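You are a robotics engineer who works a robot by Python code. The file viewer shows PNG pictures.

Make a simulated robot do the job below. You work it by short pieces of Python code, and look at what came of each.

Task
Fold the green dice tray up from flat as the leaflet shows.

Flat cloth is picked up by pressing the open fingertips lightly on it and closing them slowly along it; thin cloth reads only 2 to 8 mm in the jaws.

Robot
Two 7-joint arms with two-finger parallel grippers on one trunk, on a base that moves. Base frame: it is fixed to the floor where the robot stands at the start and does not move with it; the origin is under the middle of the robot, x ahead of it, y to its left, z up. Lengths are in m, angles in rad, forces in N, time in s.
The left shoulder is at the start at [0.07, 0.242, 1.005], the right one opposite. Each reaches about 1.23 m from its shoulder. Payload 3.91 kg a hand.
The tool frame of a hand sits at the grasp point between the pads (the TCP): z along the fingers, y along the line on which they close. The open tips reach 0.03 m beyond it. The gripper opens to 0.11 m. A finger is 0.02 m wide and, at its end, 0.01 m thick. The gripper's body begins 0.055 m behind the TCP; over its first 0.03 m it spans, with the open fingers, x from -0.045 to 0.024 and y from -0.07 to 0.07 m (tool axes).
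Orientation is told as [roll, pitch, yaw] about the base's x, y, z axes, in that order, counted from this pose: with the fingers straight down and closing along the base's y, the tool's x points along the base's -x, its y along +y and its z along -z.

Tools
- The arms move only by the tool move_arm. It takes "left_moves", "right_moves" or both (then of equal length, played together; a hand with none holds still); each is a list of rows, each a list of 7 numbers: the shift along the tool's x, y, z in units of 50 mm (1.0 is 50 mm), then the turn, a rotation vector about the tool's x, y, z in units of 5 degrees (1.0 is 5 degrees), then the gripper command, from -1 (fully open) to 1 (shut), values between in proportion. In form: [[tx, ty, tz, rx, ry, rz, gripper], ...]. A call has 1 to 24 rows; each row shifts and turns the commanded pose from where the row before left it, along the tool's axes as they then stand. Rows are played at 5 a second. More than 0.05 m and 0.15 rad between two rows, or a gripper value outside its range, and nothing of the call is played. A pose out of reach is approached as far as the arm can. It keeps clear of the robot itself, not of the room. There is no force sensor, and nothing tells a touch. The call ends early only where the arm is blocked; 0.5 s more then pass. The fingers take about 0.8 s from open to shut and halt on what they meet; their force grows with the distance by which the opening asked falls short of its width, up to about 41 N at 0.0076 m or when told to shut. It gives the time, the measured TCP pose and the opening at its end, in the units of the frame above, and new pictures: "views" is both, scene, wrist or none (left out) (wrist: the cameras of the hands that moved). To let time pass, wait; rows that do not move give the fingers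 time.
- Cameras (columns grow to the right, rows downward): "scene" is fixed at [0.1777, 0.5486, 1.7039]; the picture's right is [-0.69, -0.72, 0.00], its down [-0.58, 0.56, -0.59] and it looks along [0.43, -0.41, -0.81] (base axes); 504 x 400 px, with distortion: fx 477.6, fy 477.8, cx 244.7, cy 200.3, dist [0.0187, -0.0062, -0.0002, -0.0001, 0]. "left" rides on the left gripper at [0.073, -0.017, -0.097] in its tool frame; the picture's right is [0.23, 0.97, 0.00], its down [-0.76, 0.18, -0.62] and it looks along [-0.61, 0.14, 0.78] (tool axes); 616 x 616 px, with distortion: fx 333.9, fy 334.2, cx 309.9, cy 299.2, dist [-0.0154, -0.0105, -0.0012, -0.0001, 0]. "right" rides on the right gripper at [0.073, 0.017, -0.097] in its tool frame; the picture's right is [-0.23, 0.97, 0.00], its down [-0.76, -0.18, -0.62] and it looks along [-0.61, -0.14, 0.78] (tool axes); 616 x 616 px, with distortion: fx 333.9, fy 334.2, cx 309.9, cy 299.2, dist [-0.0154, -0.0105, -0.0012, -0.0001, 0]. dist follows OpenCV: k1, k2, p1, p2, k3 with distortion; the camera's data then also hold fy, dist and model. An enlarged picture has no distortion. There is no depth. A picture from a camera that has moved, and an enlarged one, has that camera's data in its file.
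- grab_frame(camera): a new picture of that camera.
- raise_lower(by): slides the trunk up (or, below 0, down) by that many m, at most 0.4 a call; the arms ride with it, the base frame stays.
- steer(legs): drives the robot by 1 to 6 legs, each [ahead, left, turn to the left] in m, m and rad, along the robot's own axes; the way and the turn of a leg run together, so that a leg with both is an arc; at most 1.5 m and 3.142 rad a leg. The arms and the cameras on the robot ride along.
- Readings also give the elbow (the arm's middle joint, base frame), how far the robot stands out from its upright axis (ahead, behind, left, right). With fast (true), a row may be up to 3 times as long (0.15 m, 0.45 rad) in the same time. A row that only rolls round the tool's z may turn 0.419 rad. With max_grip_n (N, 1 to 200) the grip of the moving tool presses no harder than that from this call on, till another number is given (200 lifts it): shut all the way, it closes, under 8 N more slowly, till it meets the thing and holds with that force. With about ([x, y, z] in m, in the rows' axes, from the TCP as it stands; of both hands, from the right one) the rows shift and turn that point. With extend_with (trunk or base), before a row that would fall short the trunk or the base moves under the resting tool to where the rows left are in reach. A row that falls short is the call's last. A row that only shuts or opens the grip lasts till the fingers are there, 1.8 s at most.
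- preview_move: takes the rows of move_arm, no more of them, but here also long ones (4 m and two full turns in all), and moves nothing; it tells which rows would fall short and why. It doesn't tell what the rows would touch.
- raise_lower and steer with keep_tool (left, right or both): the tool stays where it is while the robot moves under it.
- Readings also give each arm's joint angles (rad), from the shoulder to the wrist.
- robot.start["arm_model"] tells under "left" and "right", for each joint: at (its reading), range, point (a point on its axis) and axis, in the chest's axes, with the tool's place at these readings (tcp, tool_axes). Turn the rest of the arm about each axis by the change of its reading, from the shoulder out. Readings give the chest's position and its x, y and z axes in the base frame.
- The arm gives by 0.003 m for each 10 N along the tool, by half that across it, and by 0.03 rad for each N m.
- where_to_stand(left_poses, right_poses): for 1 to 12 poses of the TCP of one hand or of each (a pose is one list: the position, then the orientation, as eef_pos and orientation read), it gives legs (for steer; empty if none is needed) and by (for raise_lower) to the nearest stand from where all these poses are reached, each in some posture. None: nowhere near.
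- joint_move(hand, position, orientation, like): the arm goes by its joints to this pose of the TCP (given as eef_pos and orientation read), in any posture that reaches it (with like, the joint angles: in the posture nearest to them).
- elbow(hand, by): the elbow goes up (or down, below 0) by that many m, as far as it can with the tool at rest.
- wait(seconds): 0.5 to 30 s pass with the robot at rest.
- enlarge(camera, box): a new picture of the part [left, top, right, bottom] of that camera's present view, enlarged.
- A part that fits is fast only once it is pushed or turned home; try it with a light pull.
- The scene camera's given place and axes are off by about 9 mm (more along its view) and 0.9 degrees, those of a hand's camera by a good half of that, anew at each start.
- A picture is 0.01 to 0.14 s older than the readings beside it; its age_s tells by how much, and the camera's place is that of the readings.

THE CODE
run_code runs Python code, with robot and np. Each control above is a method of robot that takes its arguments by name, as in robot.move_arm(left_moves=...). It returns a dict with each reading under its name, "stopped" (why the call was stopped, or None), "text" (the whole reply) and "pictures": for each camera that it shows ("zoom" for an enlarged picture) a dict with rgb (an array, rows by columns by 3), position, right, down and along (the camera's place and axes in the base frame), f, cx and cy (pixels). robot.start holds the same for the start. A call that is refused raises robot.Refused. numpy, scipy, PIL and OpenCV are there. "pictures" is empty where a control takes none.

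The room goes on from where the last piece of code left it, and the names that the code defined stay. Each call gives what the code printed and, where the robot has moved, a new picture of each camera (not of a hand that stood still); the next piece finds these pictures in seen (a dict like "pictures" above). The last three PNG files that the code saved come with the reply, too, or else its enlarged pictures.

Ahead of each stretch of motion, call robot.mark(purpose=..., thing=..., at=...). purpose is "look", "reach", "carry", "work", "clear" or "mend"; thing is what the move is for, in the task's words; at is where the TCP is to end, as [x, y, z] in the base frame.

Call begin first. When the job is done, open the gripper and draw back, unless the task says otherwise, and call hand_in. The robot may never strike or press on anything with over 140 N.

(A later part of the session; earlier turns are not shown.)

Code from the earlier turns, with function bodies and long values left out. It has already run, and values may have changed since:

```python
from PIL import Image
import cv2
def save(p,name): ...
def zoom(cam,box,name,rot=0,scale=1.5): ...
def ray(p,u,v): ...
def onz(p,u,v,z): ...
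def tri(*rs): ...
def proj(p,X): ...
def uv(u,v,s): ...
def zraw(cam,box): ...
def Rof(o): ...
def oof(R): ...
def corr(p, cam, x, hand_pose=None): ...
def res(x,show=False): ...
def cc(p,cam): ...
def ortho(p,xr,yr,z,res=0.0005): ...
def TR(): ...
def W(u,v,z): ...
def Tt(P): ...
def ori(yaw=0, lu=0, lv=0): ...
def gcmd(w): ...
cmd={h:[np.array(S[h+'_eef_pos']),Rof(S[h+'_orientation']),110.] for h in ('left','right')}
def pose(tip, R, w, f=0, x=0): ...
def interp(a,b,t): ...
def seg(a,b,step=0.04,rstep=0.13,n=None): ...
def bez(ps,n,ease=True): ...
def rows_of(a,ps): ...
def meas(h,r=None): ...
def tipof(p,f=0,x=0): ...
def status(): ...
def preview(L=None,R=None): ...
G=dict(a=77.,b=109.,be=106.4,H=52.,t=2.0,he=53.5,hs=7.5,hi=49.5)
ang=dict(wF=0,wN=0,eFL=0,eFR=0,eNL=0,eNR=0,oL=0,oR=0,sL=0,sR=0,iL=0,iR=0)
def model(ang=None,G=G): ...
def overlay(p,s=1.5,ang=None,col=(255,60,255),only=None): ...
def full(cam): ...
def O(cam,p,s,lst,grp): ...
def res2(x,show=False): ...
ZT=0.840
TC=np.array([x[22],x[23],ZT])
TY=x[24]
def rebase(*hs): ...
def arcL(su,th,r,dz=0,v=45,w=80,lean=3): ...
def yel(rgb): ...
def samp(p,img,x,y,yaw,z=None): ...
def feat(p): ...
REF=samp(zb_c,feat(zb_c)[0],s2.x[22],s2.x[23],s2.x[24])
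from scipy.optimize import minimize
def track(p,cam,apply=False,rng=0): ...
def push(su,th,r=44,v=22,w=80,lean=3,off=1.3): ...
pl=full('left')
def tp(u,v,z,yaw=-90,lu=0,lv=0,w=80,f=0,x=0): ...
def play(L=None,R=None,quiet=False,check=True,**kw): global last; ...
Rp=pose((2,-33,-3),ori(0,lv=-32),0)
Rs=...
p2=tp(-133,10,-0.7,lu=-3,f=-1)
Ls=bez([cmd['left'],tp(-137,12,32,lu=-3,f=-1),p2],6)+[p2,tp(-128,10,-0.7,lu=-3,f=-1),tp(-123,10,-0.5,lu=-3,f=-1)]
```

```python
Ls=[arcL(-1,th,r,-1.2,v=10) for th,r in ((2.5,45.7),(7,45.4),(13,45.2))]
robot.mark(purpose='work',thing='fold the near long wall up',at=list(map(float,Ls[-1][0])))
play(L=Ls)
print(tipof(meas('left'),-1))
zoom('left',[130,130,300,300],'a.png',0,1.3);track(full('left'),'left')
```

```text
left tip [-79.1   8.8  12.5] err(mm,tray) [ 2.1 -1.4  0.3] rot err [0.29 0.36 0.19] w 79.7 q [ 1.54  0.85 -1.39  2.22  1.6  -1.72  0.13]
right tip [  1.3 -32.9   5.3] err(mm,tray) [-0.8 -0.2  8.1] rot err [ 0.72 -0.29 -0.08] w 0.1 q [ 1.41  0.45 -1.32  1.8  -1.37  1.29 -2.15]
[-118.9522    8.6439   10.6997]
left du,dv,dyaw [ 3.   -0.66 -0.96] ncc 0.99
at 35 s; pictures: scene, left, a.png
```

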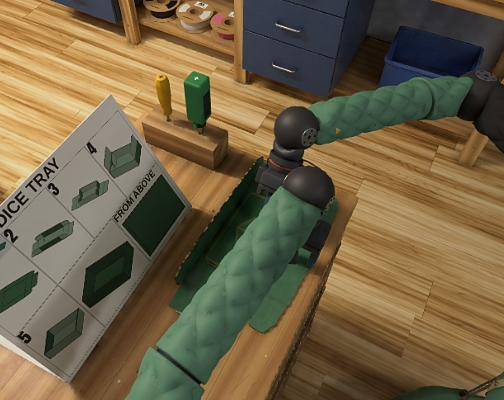

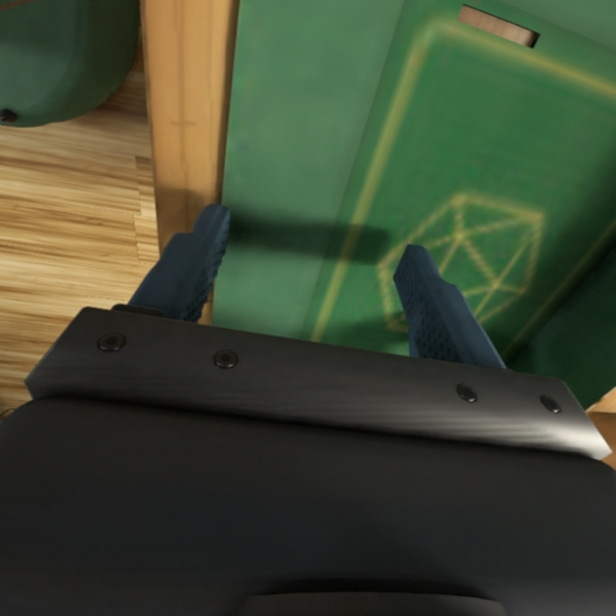

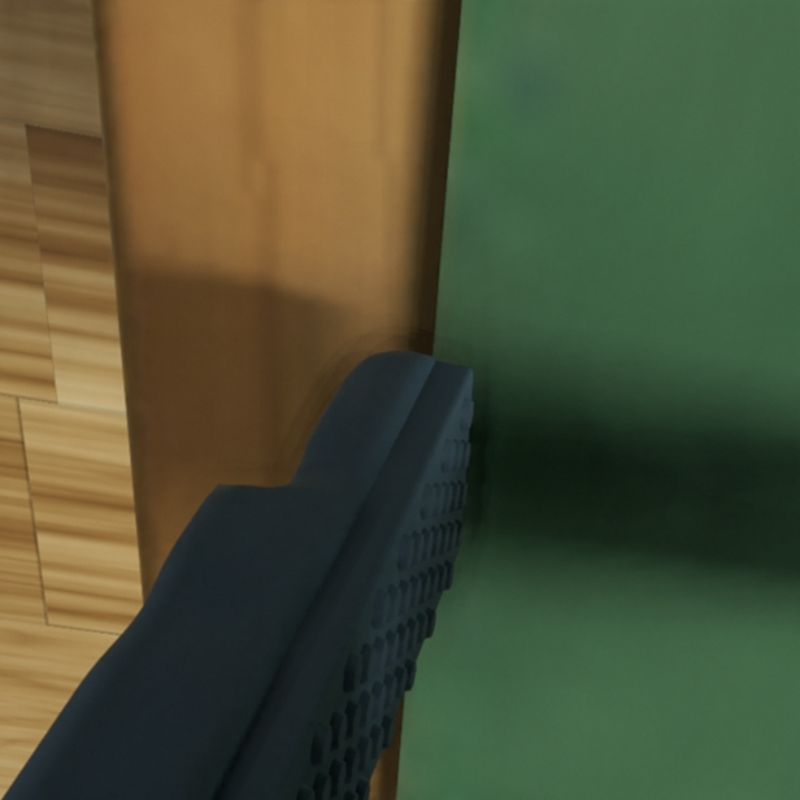

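```python
import os,glob,json
fs=sorted(glob.glob('*.png'));print(len(fs),[f for f in fs if 'left' in f or 'right' in f])
im=Image.open([f for f in fs if 'left' in f][-1]);print(im.info)
```

```text
3 []
Traceback (most recent call last):
  File "code35", line 4, in <module>
    im=Image.open([f for f in fs if 'left' in f][-1]);print(im.info)
                  ~~~~~~~~~~~~~~~~~~~~~~~~~~~~~~^^^^
IndexError: list index out of range
at 35 s; pictures: none, as the robot has not moved
```

```python
def track4(p,cam):
    q=cc(p,cam);F,ok=feat(q)
    def cost(d):
        a=(TC[0]+d[0]/1000,TC[1]+d[1]/1000,TY+np.radians(d[2]),ZT+0.0025+d[3]/1000)
        I=samp(q,F,*a);m=samp(q,ok,*a)>0.99
        return 1 if m.sum()<1500 else -np.corrcoef(I[m],REF[m])[0,1]
    r=minimize(cost,np.zeros(4),method='Nelder-Mead',options=dict(initial_simplex=np.vstack([np.zeros(4),np.diag([2,2,1.,2])]),xatol=.02,fatol=1e-5))
    d=r.x;dd=TR().T@[d[0],d[1],0];print(cam,'du,dv,dyaw,dz',np.round([dd[0],dd[1],d[2],d[3]],2),'ncc %.3f'%-r.fun);return d
track4(full('left'),'left');track4(pl,'left');track4(full('right'),'right')
ps_=zraw('scene',[150,150,330,330]);track(ps_,'scene',True)
Image.fromarray(overlay(cc(ps_,'scene'),2)).save('b.png');Image.fromarray(overlay(cc(full('left'),'left'))).save('a.png')
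status()
```

```text
left du,dv,dyaw,dz [ 2.77 -0.58 -1.02  0.35] ncc 0.991
left du,dv,dyaw,dz [-7.04 -1.65  2.07 -0.09] ncc 0.991
right du,dv,dyaw,dz [ 3.14  0.64 -0.88 -0.84] ncc 0.985
scene du,dv,dyaw [ 3.65 -0.07 -0.98] ncc 0.99
left tip [-82.9   7.4  12.5] err(mm,tray) [ 2.2 -1.3  0.3] rot err [0.28 0.37 0.19] w 79.7 q [ 1.54  0.85 -1.39  2.22  1.6  -1.72  0.13]
right tip [ -1.8 -32.9   5.3] err(mm,tray) [-0.8 -0.3  8.1] rot err [ 0.72 -0.27 -0.08] w 0.1 q [ 1.41  0.45 -1.32  1.8  -1.37  1.29 -2.15]
at 35 s; pictures: b.png, a.png
```

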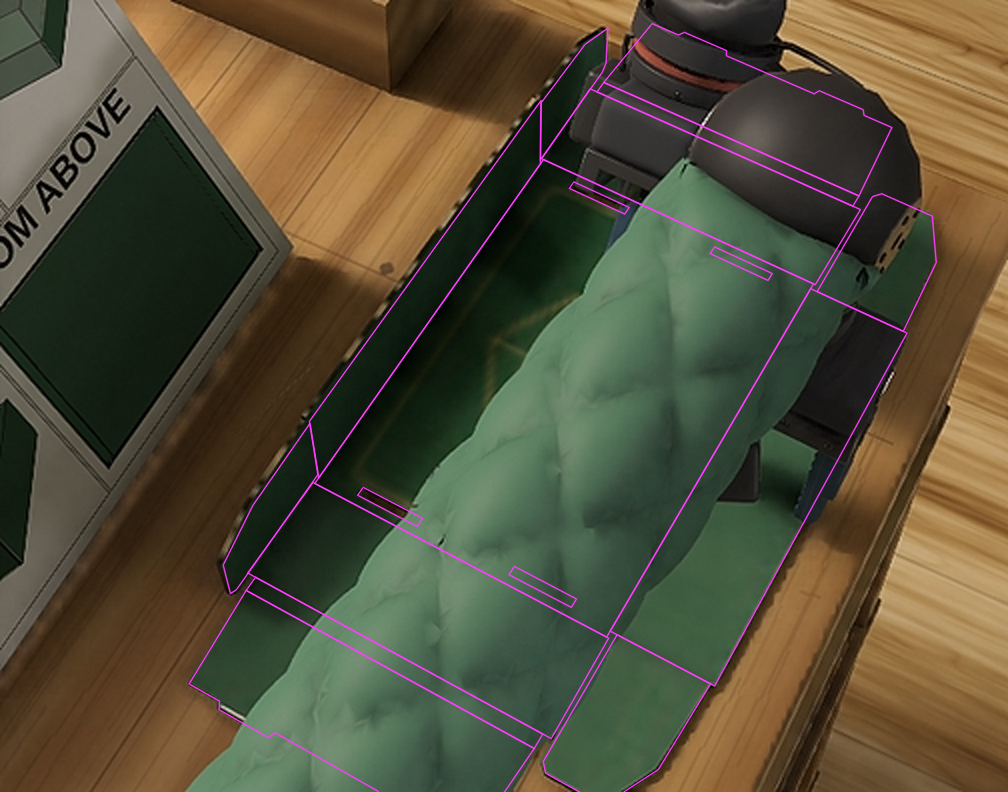

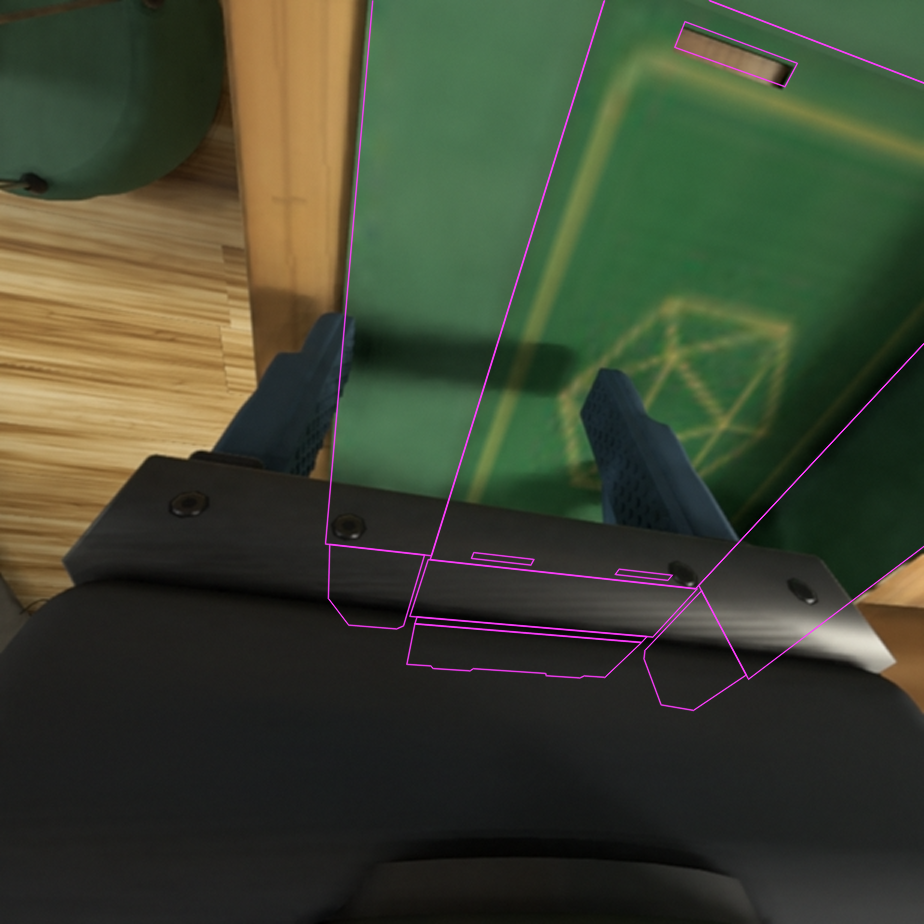

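```python
track(full('left'),'left',True)
def tn(u,z,w=104,lu=-3.4,v=10): return tp(u,v,z,lu=lu,f=-1,w=w)
Ls=[tn(-130,11,w=90),tn(-133,7,w=102),tn(-133,2),tn(-133,-2.8),tn(-133,-2.8)]
robot.mark(purpose='mend',thing='near long wall: take its edge again',at=list(map(float,Ls[-1][0])))
play(L=Ls)
print(tipof(meas('left'),-1),tipof(meas('left'),1))
zoom('left',[90,130,260,300],'a.png',0,1.3);pc=full('left');track4(pc,'left')
```

```text
left du,dv,dyaw [-0.61 -0.63  0.01] ncc 0.99
left tip [-80.3  10.5   3.1] err(mm,tray) [1.  0.4 2.9] rot err [ 0.06  0.48 -0.03] w 104.3 q [ 1.54  0.85 -1.4   2.22  1.58 -1.7   0.1 ]
right tip [ -1.2 -32.3   5.3] err(mm,tray) [-0.9 -0.2  8.2] rot err [ 0.55 -0.45 -0.08] w 0.1 q [ 1.41  0.45 -1.33  1.8  -1.38  1.29 -2.15]
[-132.3862   10.5021    0.4805] [-28.2219  10.4351   5.7975]
left du,dv,dyaw,dz [ 2.15  0.87 -0.01 -0.08] ncc 0.990
at 36 s; pictures: scene, left, a.png
```

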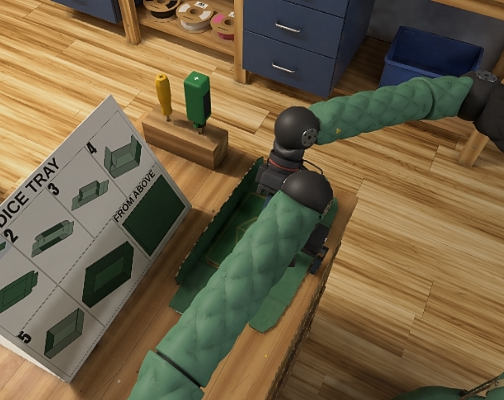

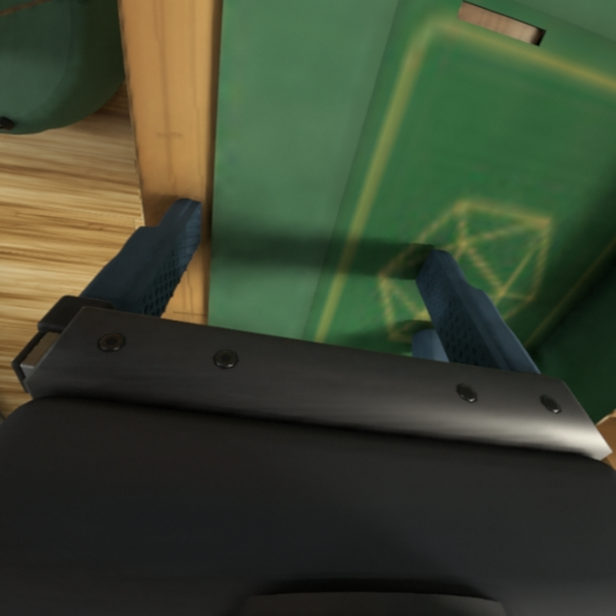

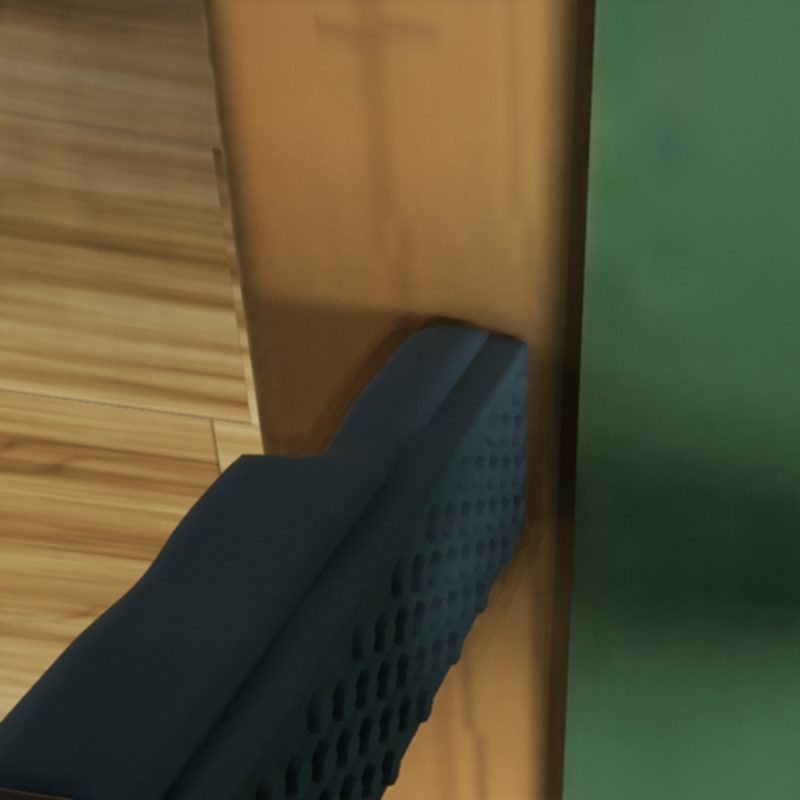

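```python
Rp=[cmd['right'][0]+TR()@[0,0.0012,-0.003],cmd['right'][1],0]
Ls=[tn(-129,-2.3),tn(-124,-2.0),tn(-120.5,-1.6)]
robot.mark(purpose='work',thing='fold the near long wall up',at=list(map(float,Ls[-1][0])))
play(L=Ls,R=[Rp])
print(tipof(meas('left'),-1),tipof(meas('left'),1))
zoom('left',[140,170,230,260],'a.png',0,1.3);pc2=full('left');track4(pc2,'left');track(zraw('scene',[150,150,330,330]),'scene')
```

```text
left tip [-72.5   9.    4.2] err(mm,tray) [-3.2 -1.1  2.8] rot err [ 0.23  1.28 -0.43] w 106.4 q [ 1.53  0.85 -1.4   2.2   1.59 -1.7   0.07]
right tip [ -0.7 -32.1   5.1] err(mm,tray) [-0.6 -1.3 10.9] rot err [ 0.73 -0.68 -0.31] w 0.1 q [ 1.41  0.45 -1.33  1.8  -1.38  1.28 -2.15]
[-125.6697    9.4125    2.2528] [-19.3457   8.5896   6.1887]
left du,dv,dyaw,dz [ 2.43 -0.08 -0.44 -0.15] ncc 0.990
scene du,dv,dyaw [ 2.08  0.59 -0.39] ncc 0.99
at 37 s; pictures: scene, left, a.png
```

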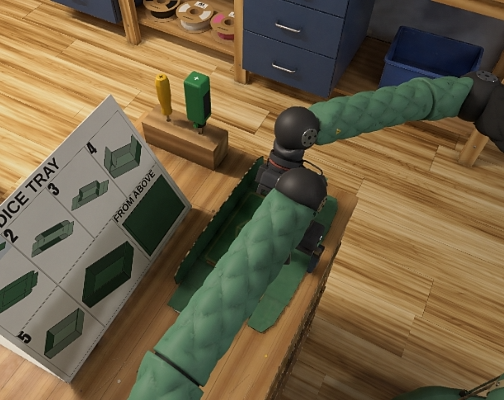

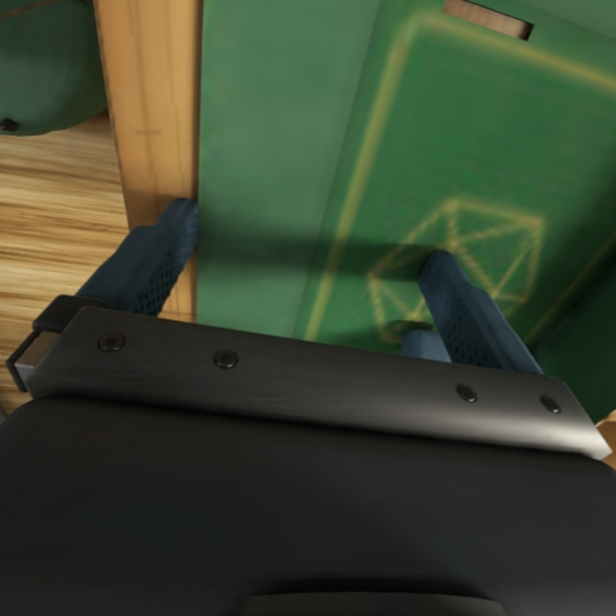

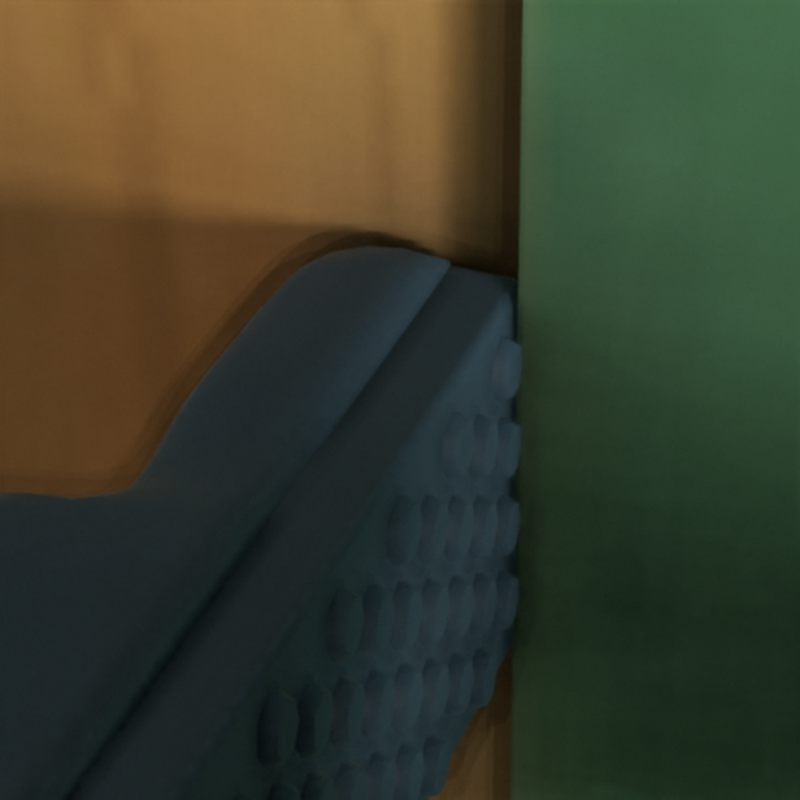

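```python
Ls=[tn(-120.3,0.5),tn(-120.0,3.5)]
play(L=Ls)
print(tipof(meas('left'),-1),tipof(meas('left'),1))
zoom('left',[140,170,230,260],'a.png',0,1.3);pc3=full('left');track4(pc3,'left');track(zraw('scene',[150,150,330,330]),'scene')
```

```text
STOPPED stopped in row 2 (right hand): the arm was blocked; the commanded pose is now the measured one time_s: 38.3
left_eef_pos: [0.4534, 0.1555, 0.8714]
left_orientation: [0.031, 0.006, -1.28]
left_gripper_width: 0.104
left_joint angles: [1.534, 0.852, -1.401, 2.197, 1.597, -1.709, 0.065]
left_elbow: [0.289, 0.6275, 1.0009]
right_eef_pos: [0.5415, 0.1199, 0.8725]
right_orientation: [0.575, -0.01, 0.318]
right_gripper_width: 0.0001
right_joint angles: [1.415, 0.45, -1.321, 1.803, -1.375, 1.286, -2.152]
right_elbow: [0.4072, -0.4444, 0.9429]
left joints allow a turn about the tool's z of: [2.967, -2.967]
trunk travel left (down, up): [-0.455, 0.485]
robot x, y, heading: [-0.1631, 0.0005, -0.003]
stands out: [0.794, 0.27, 0.712, 0.526]
chest position: [-0.1519, 0.0016, 1.0087]
chest axes: [[1.0, 0.0, -0.0093], [0.0, 1.0, -0.0015], [0.0093, 0.0015, 1.0]]
stopped in row 2 (right hand): the arm was blocked; the commanded pose is now the measured one
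left tip [-70.4  10.1   1.4] err(mm,tray) [-1.4 -0.1 -5.1] rot err [ 0.36  1.62 -0.89] w 104.0 q [ 1.53  0.85 -1.4   2.2   1.6  -1.71  0.06]
right tip [  2.  -34.3   7.3] err(mm,tray) [ 2.2 -3.6 13.1] rot err [ 0.95 -0.56 -0.31] w 0.1 q [ 1.42  0.45 -1.32  1.8  -1.38  1.29 -2.15]
[-122.33     10.9227   -0.1968] [-18.393    9.2827   3.0267]
left du,dv,dyaw,dz [ 5.84 -2.1  -1.41  0.44] ncc 0.990
scene du,dv,dyaw [ 6.53 -1.13 -1.44] ncc 0.99
at 38 s; pictures: scene, a.png
```

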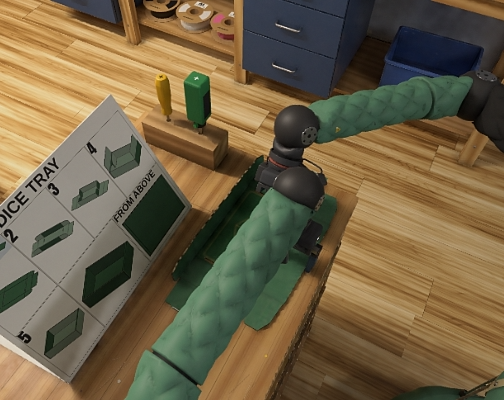

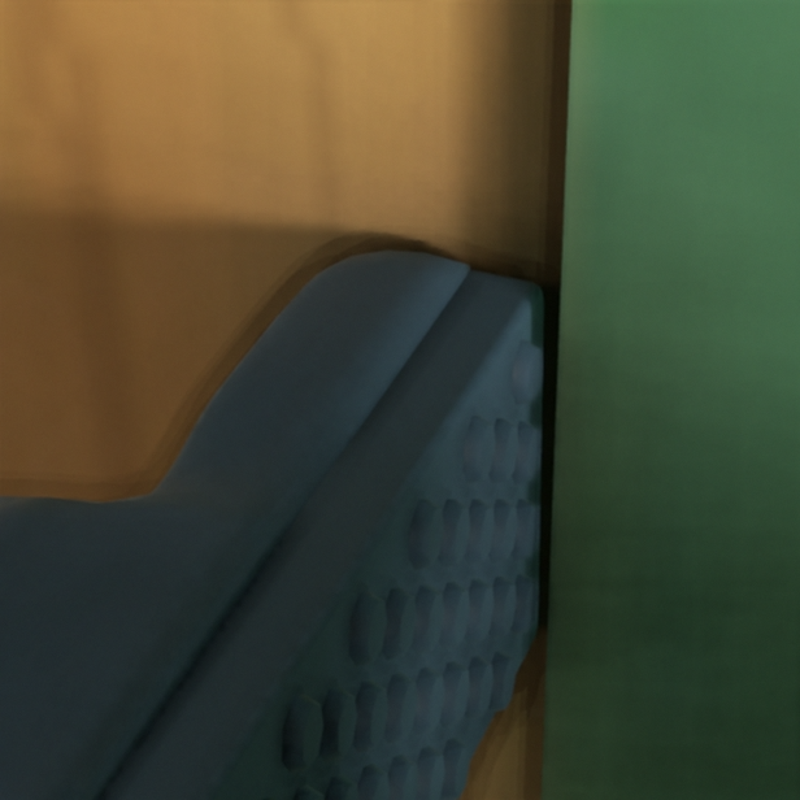

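```python
rebase('left','right')
ps_=zraw('scene',[150,150,330,330]);track(ps_,'scene',True)
pa=zraw('scene',[225,270,305,340]);Image.fromarray(overlay(cc(pa,'scene'),2)).save('a.png');Image.fromarray(cv2.resize(pa['rgb'],None,fx=2,fy=2,interpolation=cv2.INTER_CUBIC)).save('b.png')
pb=zraw('scene',[0,0,504,400]);Image.fromarray(overlay(cc(pb,'scene'),2)).save('c.png')
print(TC,np.degrees(TY));status()
```

```text
scene du,dv,dyaw [ 6.53 -1.18 -1.42] ncc 0.99
[0.5309 0.1684 0.84  ] 16.13444934873631
left tip [-77.1   9.4   1.4] err(mm,tray) [0. 0. 0.] rot err [0. 0. 0.] w 104.0 q [ 1.53  0.85 -1.4   2.2   1.6  -1.71  0.06]
right tip [ -3.7 -33.2   7.3] err(mm,tray) [0. 0. 0.] rot err [0. 0. 0.] w 0.1 q [ 1.42  0.45 -1.32  1.8  -1.38  1.29 -2.15]
at 38 s; pictures: a.png, b.png, c.png
```

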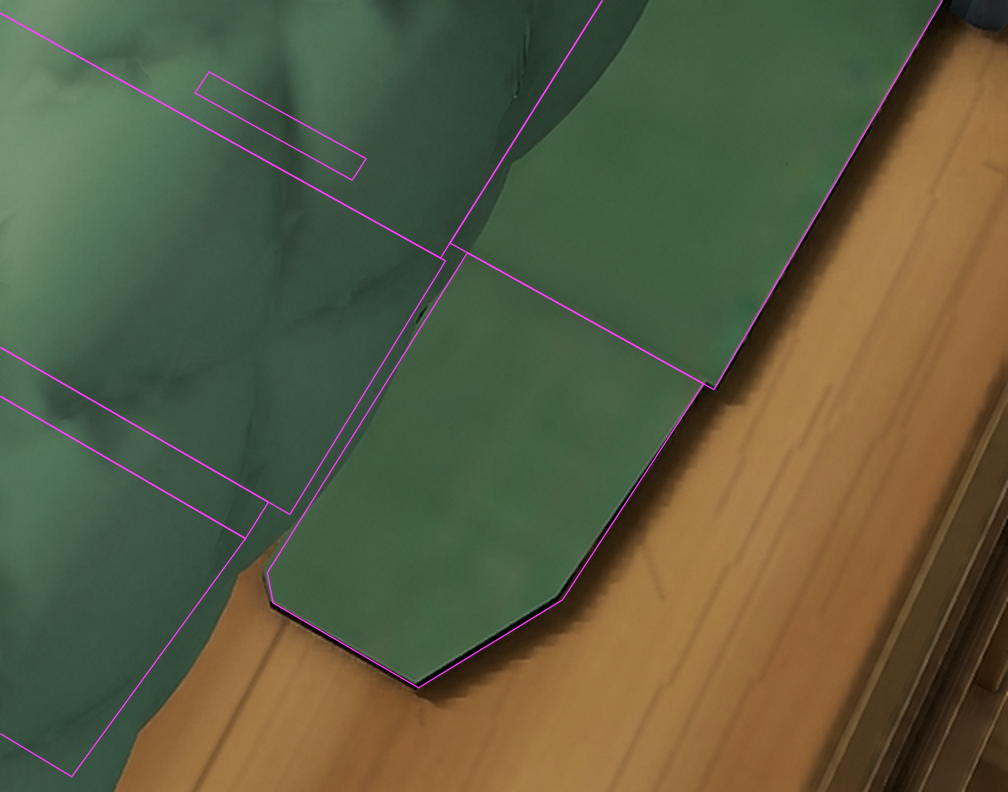

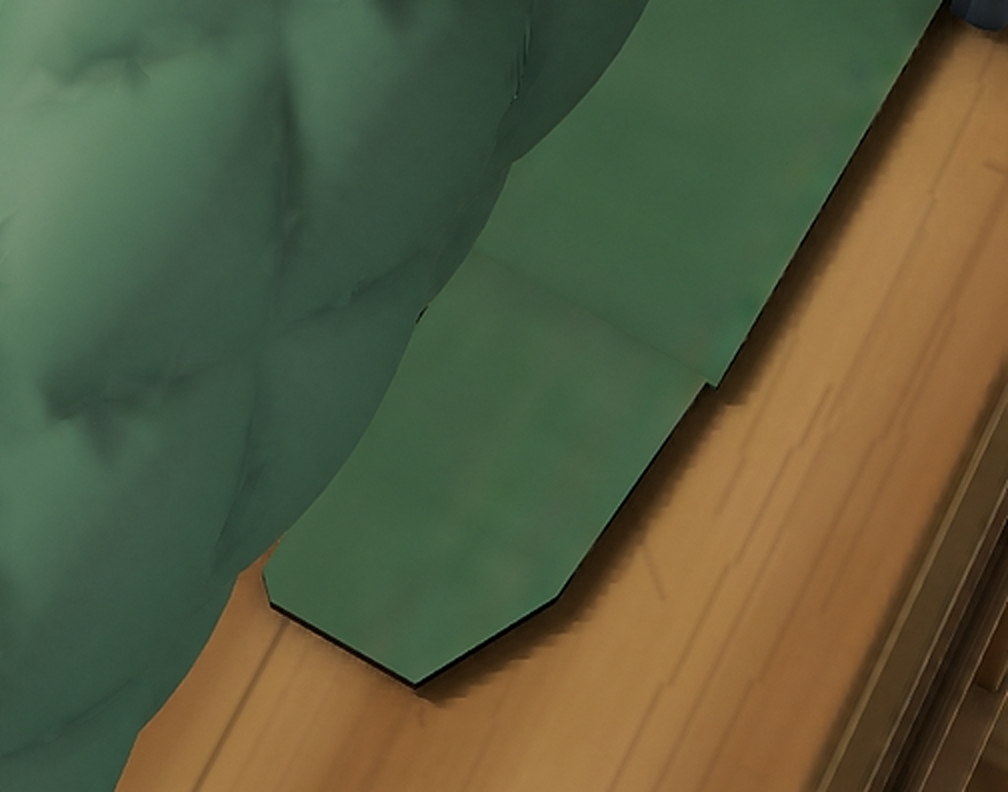

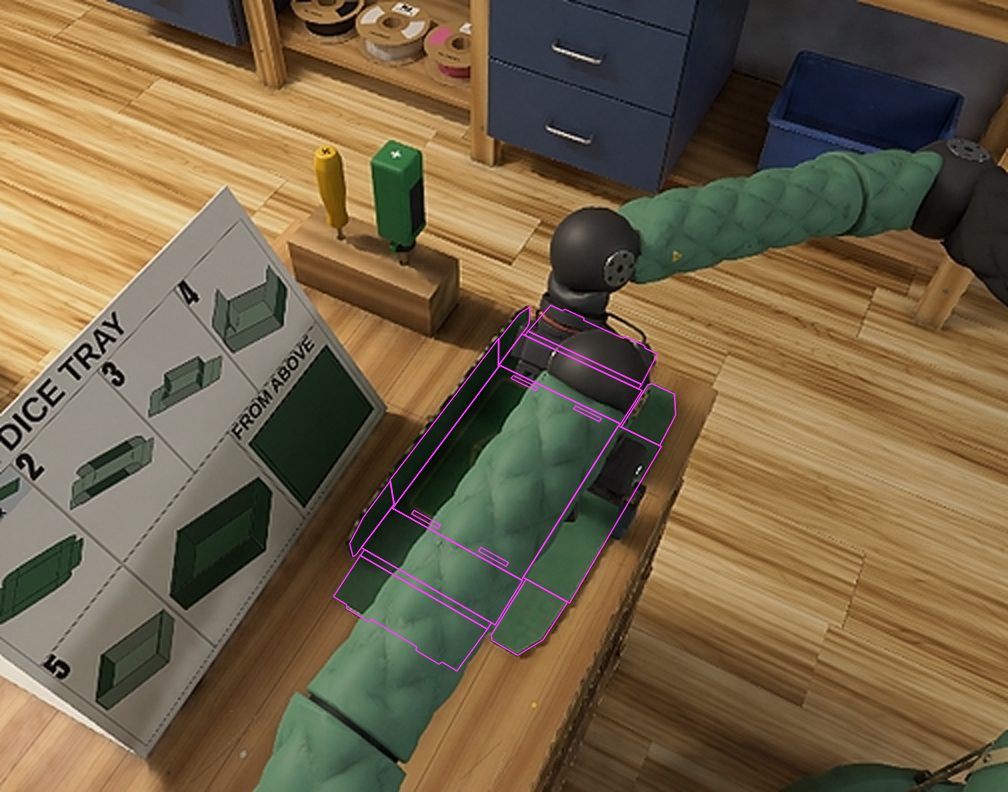

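```python
track(full('left'),'left',True)
u0,v0,z0=tipof(meas('left'),-1);print(u0,v0,z0)
Rp=[cmd['right'][0]+TR()@[0,0.0018,-0.0095],cmd['right'][1],0]
Ls=[tn(u0-1,z0-1.5),tn(u0-1,z0-4),tn(u0-1,z0-4.5),tn(u0+2.5,z0-4.5),tn(u0+5.3,z0-4.5)]
robot.mark(purpose='mend',thing='near long wall: take its edge again',at=list(map(float,Ls[-1][0])))
play(L=Ls,R=seg(cmd['right'],Rp,n=2))
print(tipof(meas('left'),-1),tipof(meas('left'),1))
zoom('left',[140,170,230,260],'a.png',0,1.3);pc3=full('left');track4(pc3,'left');track(zraw('scene',[150,150,330,330]),'scene')
```

```text
left du,dv,dyaw [-0.41 -1.06 -0.01] ncc 0.99
-128.71290845630574 9.926127900994944 -0.19675922790596267
left tip [-76.7   8.1   2.5] err(mm,tray) [-4.7 -2.   4.2] rot err [0.11 0.88 0.2 ] w 105.4 q [ 1.53  0.85 -1.4   2.2   1.58 -1.7   0.05]
right tip [ -3.4 -32.1   4.9] err(mm,tray) [-0.3 -1.8  7. ] rot err [ 0.13 -0.4  -0.06] w 0.1 q [ 1.41  0.45 -1.32  1.8  -1.38  1.28 -2.16]
[-129.3202    7.9096    0.211 ] [-24.0228   8.2613   4.8471]
left du,dv,dyaw,dz [ 0.13  2.55  0.03 -1.28] ncc 0.990
scene du,dv,dyaw [ 0.36  1.11 -0.06] ncc 0.99
at 40 s; pictures: scene, a.png
```

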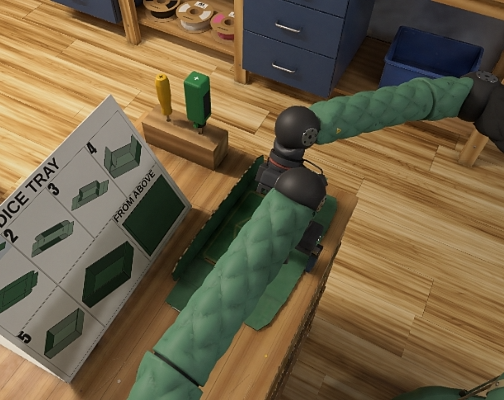

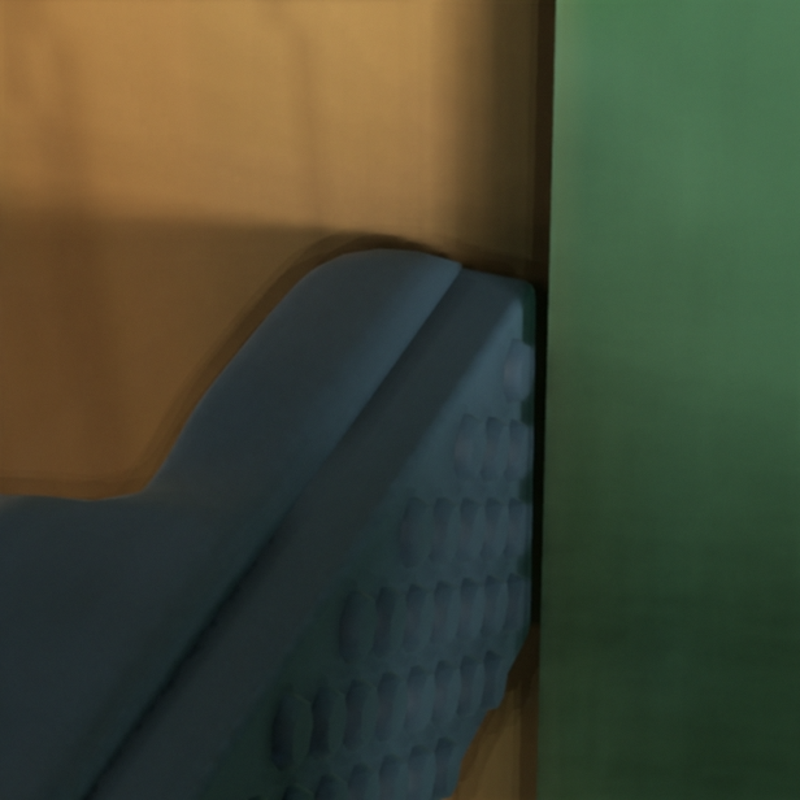

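```python
Ls=[tn(u0+5.6,z0-2.5),tn(u0+5.8,z0-0.5),tn(u0+6.0,z0+2),tn(u0+6.5,z0+5),tn(u0+7.2,z0+8.5)]
robot.mark(purpose='work',thing='fold the near long wall up',at=list(map(float,Ls[-1][0])))
play(L=Ls)
print(tipof(meas('left'),-1),tipof(meas('left'),1))
zoom('left',[140,170,230,260],'a.png',0,1.3);pc3=full('left');track4(pc3,'left');track(zraw('scene',[150,150,330,330]),'scene')
```

```text
left tip [-73.7   9.1  11.9] err(mm,tray) [-4.  -1.   0.6] rot err [ 0.17  0.13 -0.09] w 105.7 q [ 1.54  0.85 -1.39  2.2   1.58 -1.71  0.05]
right tip [ -3.1 -32.    4.9] err(mm,tray) [ 0.  -1.7  7. ] rot err [ 0.12 -0.28 -0.06] w 0.1 q [ 1.41  0.45 -1.32  1.8  -1.38  1.28 -2.15]
[-126.4602    9.2224    8.9381] [-20.9321   9.0385  14.9597]
left du,dv,dyaw,dz [ 0.56  1.01 -0.05  0.09] ncc 0.991
scene du,dv,dyaw [ 1.02  1.2  -0.17] ncc 0.99
at 41 s; pictures: scene, left, a.png
```

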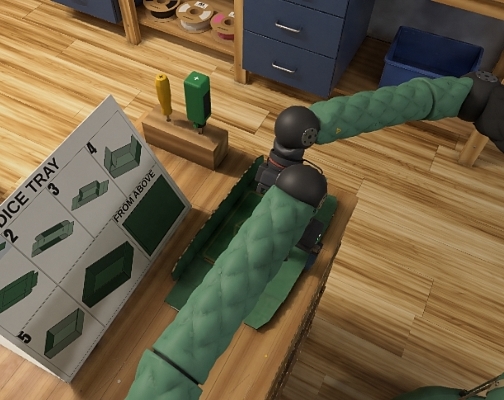

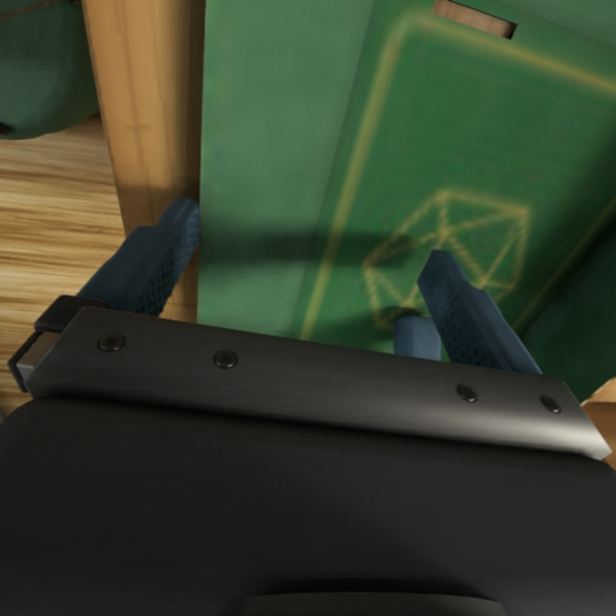

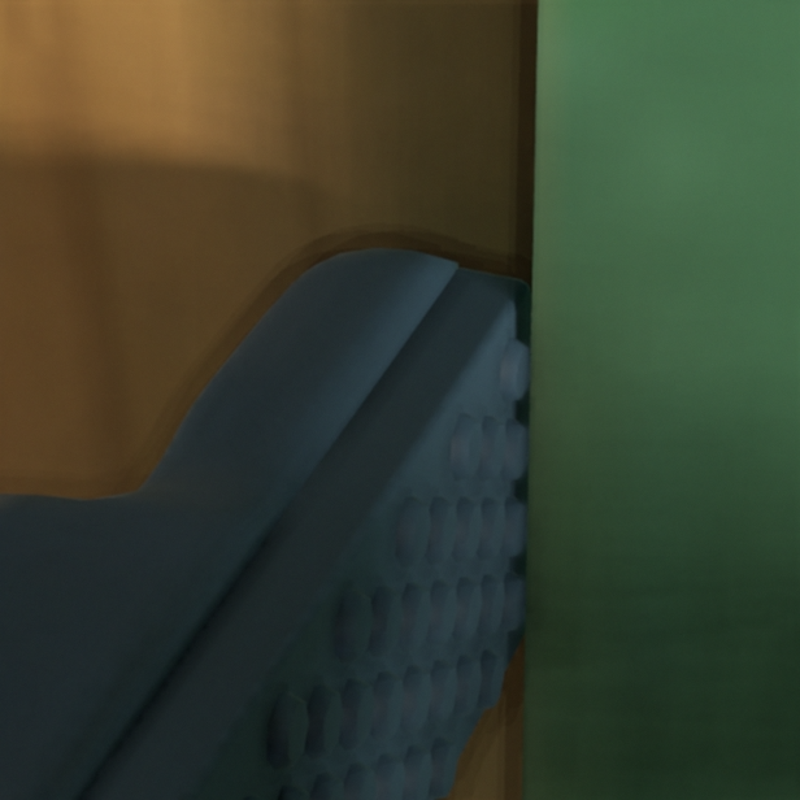

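```python
def arcN(th,r):
    t=np.radians(th);return tn(-(77+r*np.cos(t)),1.25+r*np.sin(t))
Ls=[arcN(th,r) for th,r in ((15,45.1),(23,45.2),(32,45.3),(41,45.4),(50,45.6),(59,45.8),(68,46),(77,46.2),(86,46.3),(94,46.3),(101,46.0))]
robot.mark(purpose='work',thing='fold the near long wall up',at=list(map(float,Ls[-1][0])))
play(L=Ls)
print(tipof(meas('left'),-1),tipof(meas('left'),1))
zoom('left',[120,140,270,290],'a.png',0,1.3);pc3=full('left');track4(pc3,'left');track(zraw('scene',[150,150,330,330]),'scene')
```

```text
left tip [-19.4   8.9  52.6] err(mm,tray) [-3.  -1.1  3.2] rot err [0.06 0.19 0.14] w 104.9 q [ 1.59  0.84 -1.37  2.08  1.62 -1.75 -0.05]
right tip [ -2.9 -31.9   4.8] err(mm,tray) [ 0.2 -1.7  6.9] rot err [ 0.12 -0.28 -0.06] w 0.1 q [ 1.41  0.45 -1.32  1.8  -1.38  1.28 -2.15]
[-71.8094   8.7728  49.7114] [32.9259  9.0213 55.5827]
left du,dv,dyaw,dz [ 0.3   2.37 -0.26 -1.01] ncc 0.985
scene du,dv,dyaw [1.31 1.47 0.01] ncc 0.98
at 44 s; pictures: scene, left, a.png
```

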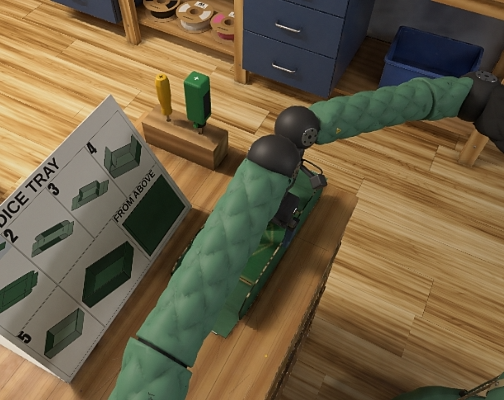

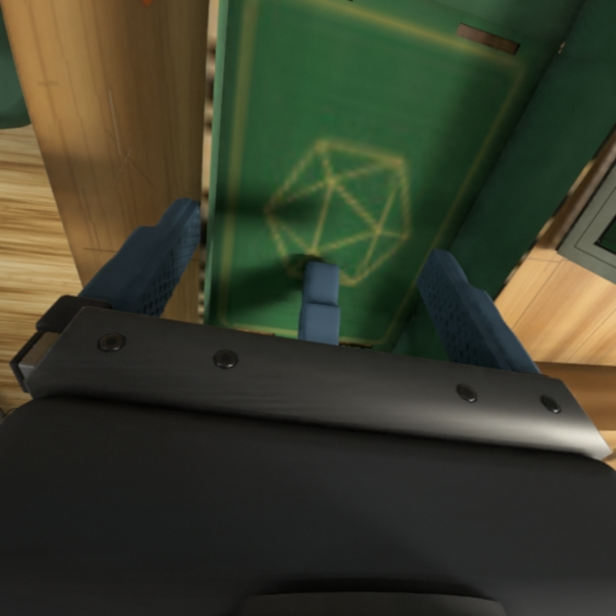

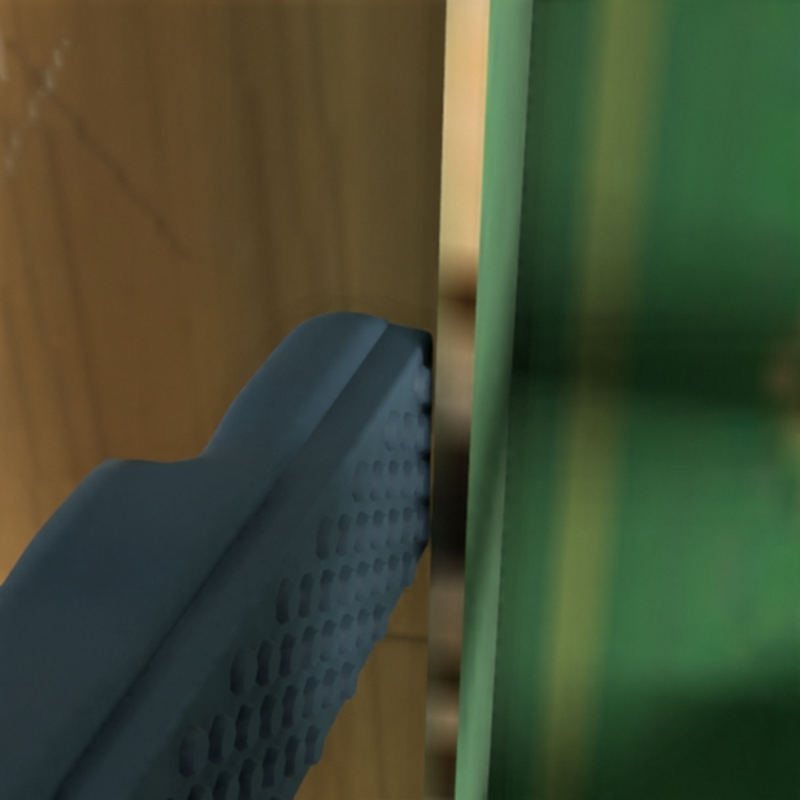

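```python
G['t']=2.8
Ls=[tn(-61,43),tn(-53.5,38.5),tn(-47.5,34.3),tn(-45.3,32.8),tn(-45.3,32.8)]
robot.mark(purpose='work',thing='overfold the near long wall so that it stays up',at=list(map(float,Ls[-1][0])))
play(L=Ls)
print(tipof(meas('left'),-1),tipof(meas('left'),1))
pl=full('left');track(pl,'left',True);ps_=zraw('scene',[150,150,330,330])
Image.fromarray(overlay(cc(pl,'left'),ang=dict(ang,wN=132))).save('a.png');Image.fromarray(overlay(cc(ps_,'scene'),2,ang=dict(ang,wN=132))).save('b.png')
```

```text
left tip [ 3.5 10.  41. ] err(mm,tray) [-3.  -0.1  5.2] rot err [-0.    0.19  0.14] w 104.8 q [ 1.57  0.83 -1.38  2.03  1.59 -1.74 -0.09]
right tip [ -2.8 -31.8   4.8] err(mm,tray) [ 0.3 -1.6  6.9] rot err [ 0.13 -0.4  -0.06] w 0.1 q [ 1.41  0.45 -1.32  1.8  -1.38  1.28 -2.16]
[-48.8579   9.8236  38.1142] [55.7775 10.0777 43.9799]
left du,dv,dyaw [ 1.81  1.94 -0.5 ] ncc 0.98
at 45 s; pictures: scene, left, a.png, b.png
```

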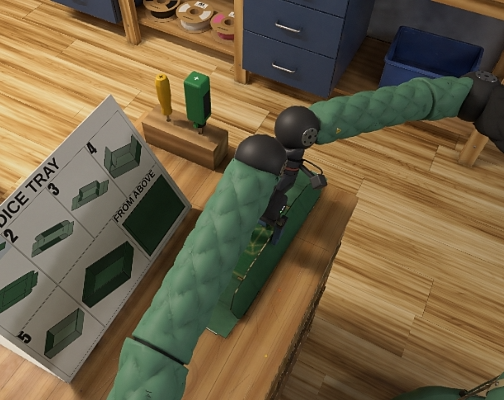

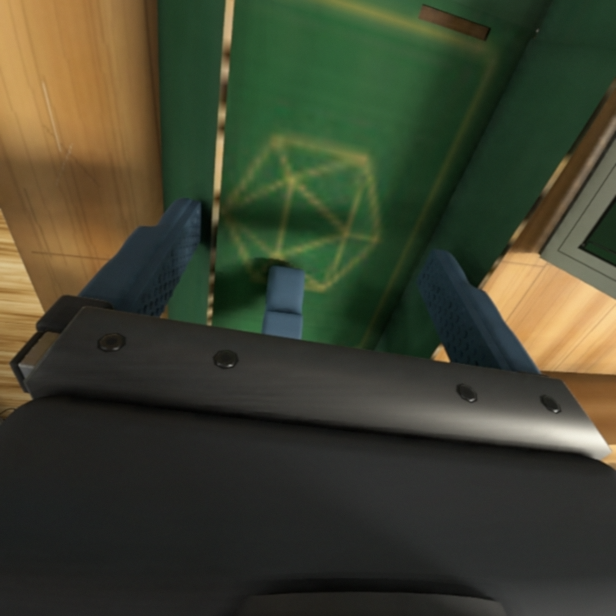

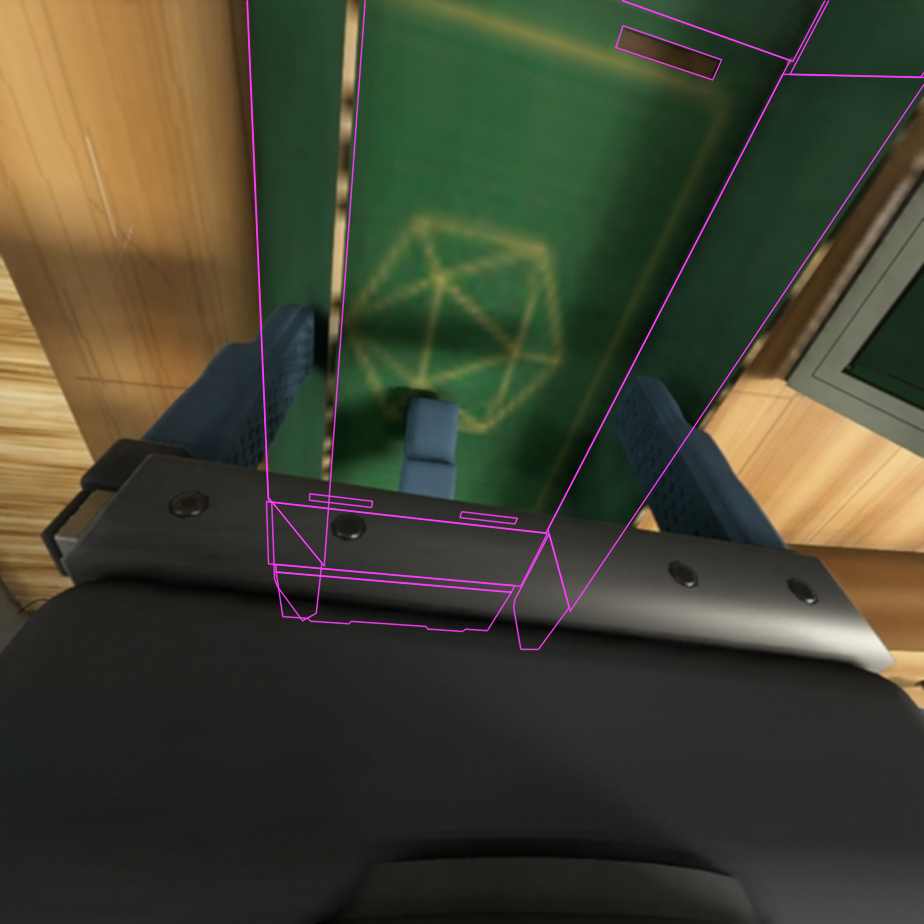

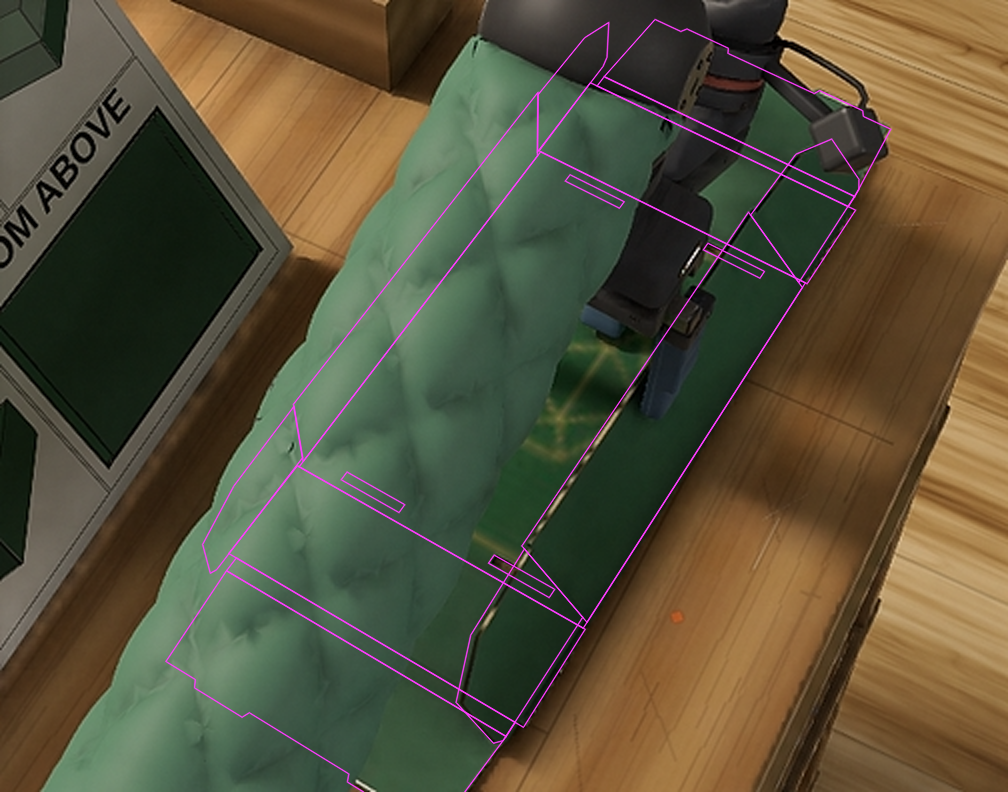

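```python
print(tipof(cmd['left'],-1))
Ls=[tn(-44.8,31.3),tn(-44.8,31.3),tn(-54,38.5),tn(-65,43.5),tn(-76,46),tn(-86,47)]
play(L=Ls)
print(tipof(meas('left'),-1),tipof(meas('left'),1))
pl=full('left');track(pl,'left');ps_=zraw('scene',[150,150,330,330]);track(ps_,'scene')
Image.fromarray(overlay(cc(pl,'left'),ang=dict(ang,wN=90))).save('a.png');Image.fromarray(overlay(cc(ps_,'scene'),2,ang=dict(ang,wN=90))).save('b.png')
```

```text
[-47.1768   7.6421  32.8   ]
left tip [-33.6  10.7  51.9] err(mm,tray) [0.3 0.8 1.8] rot err [-0.17 -0.38  0.3 ] w 104.5 q [ 1.57  0.85 -1.35  2.12  1.6  -1.75 -0.03]
right tip [ -4.2 -34.    5.7] err(mm,tray) [ 0.5 -1.7  7.9] rot err [ 0.01 -0.29 -0.11] w 0.1 q [ 1.4   0.45 -1.33  1.8  -1.39  1.27 -2.16]
[-85.723   10.3916  48.4195] [18.548  10.9547 55.3114]
left du,dv,dyaw [-0.35 -0.49  0.31] ncc 0.99
scene du,dv,dyaw [-0.44 -0.65  0.23] ncc 0.99
at 47 s; pictures: scene, left, a.png, b.png
```

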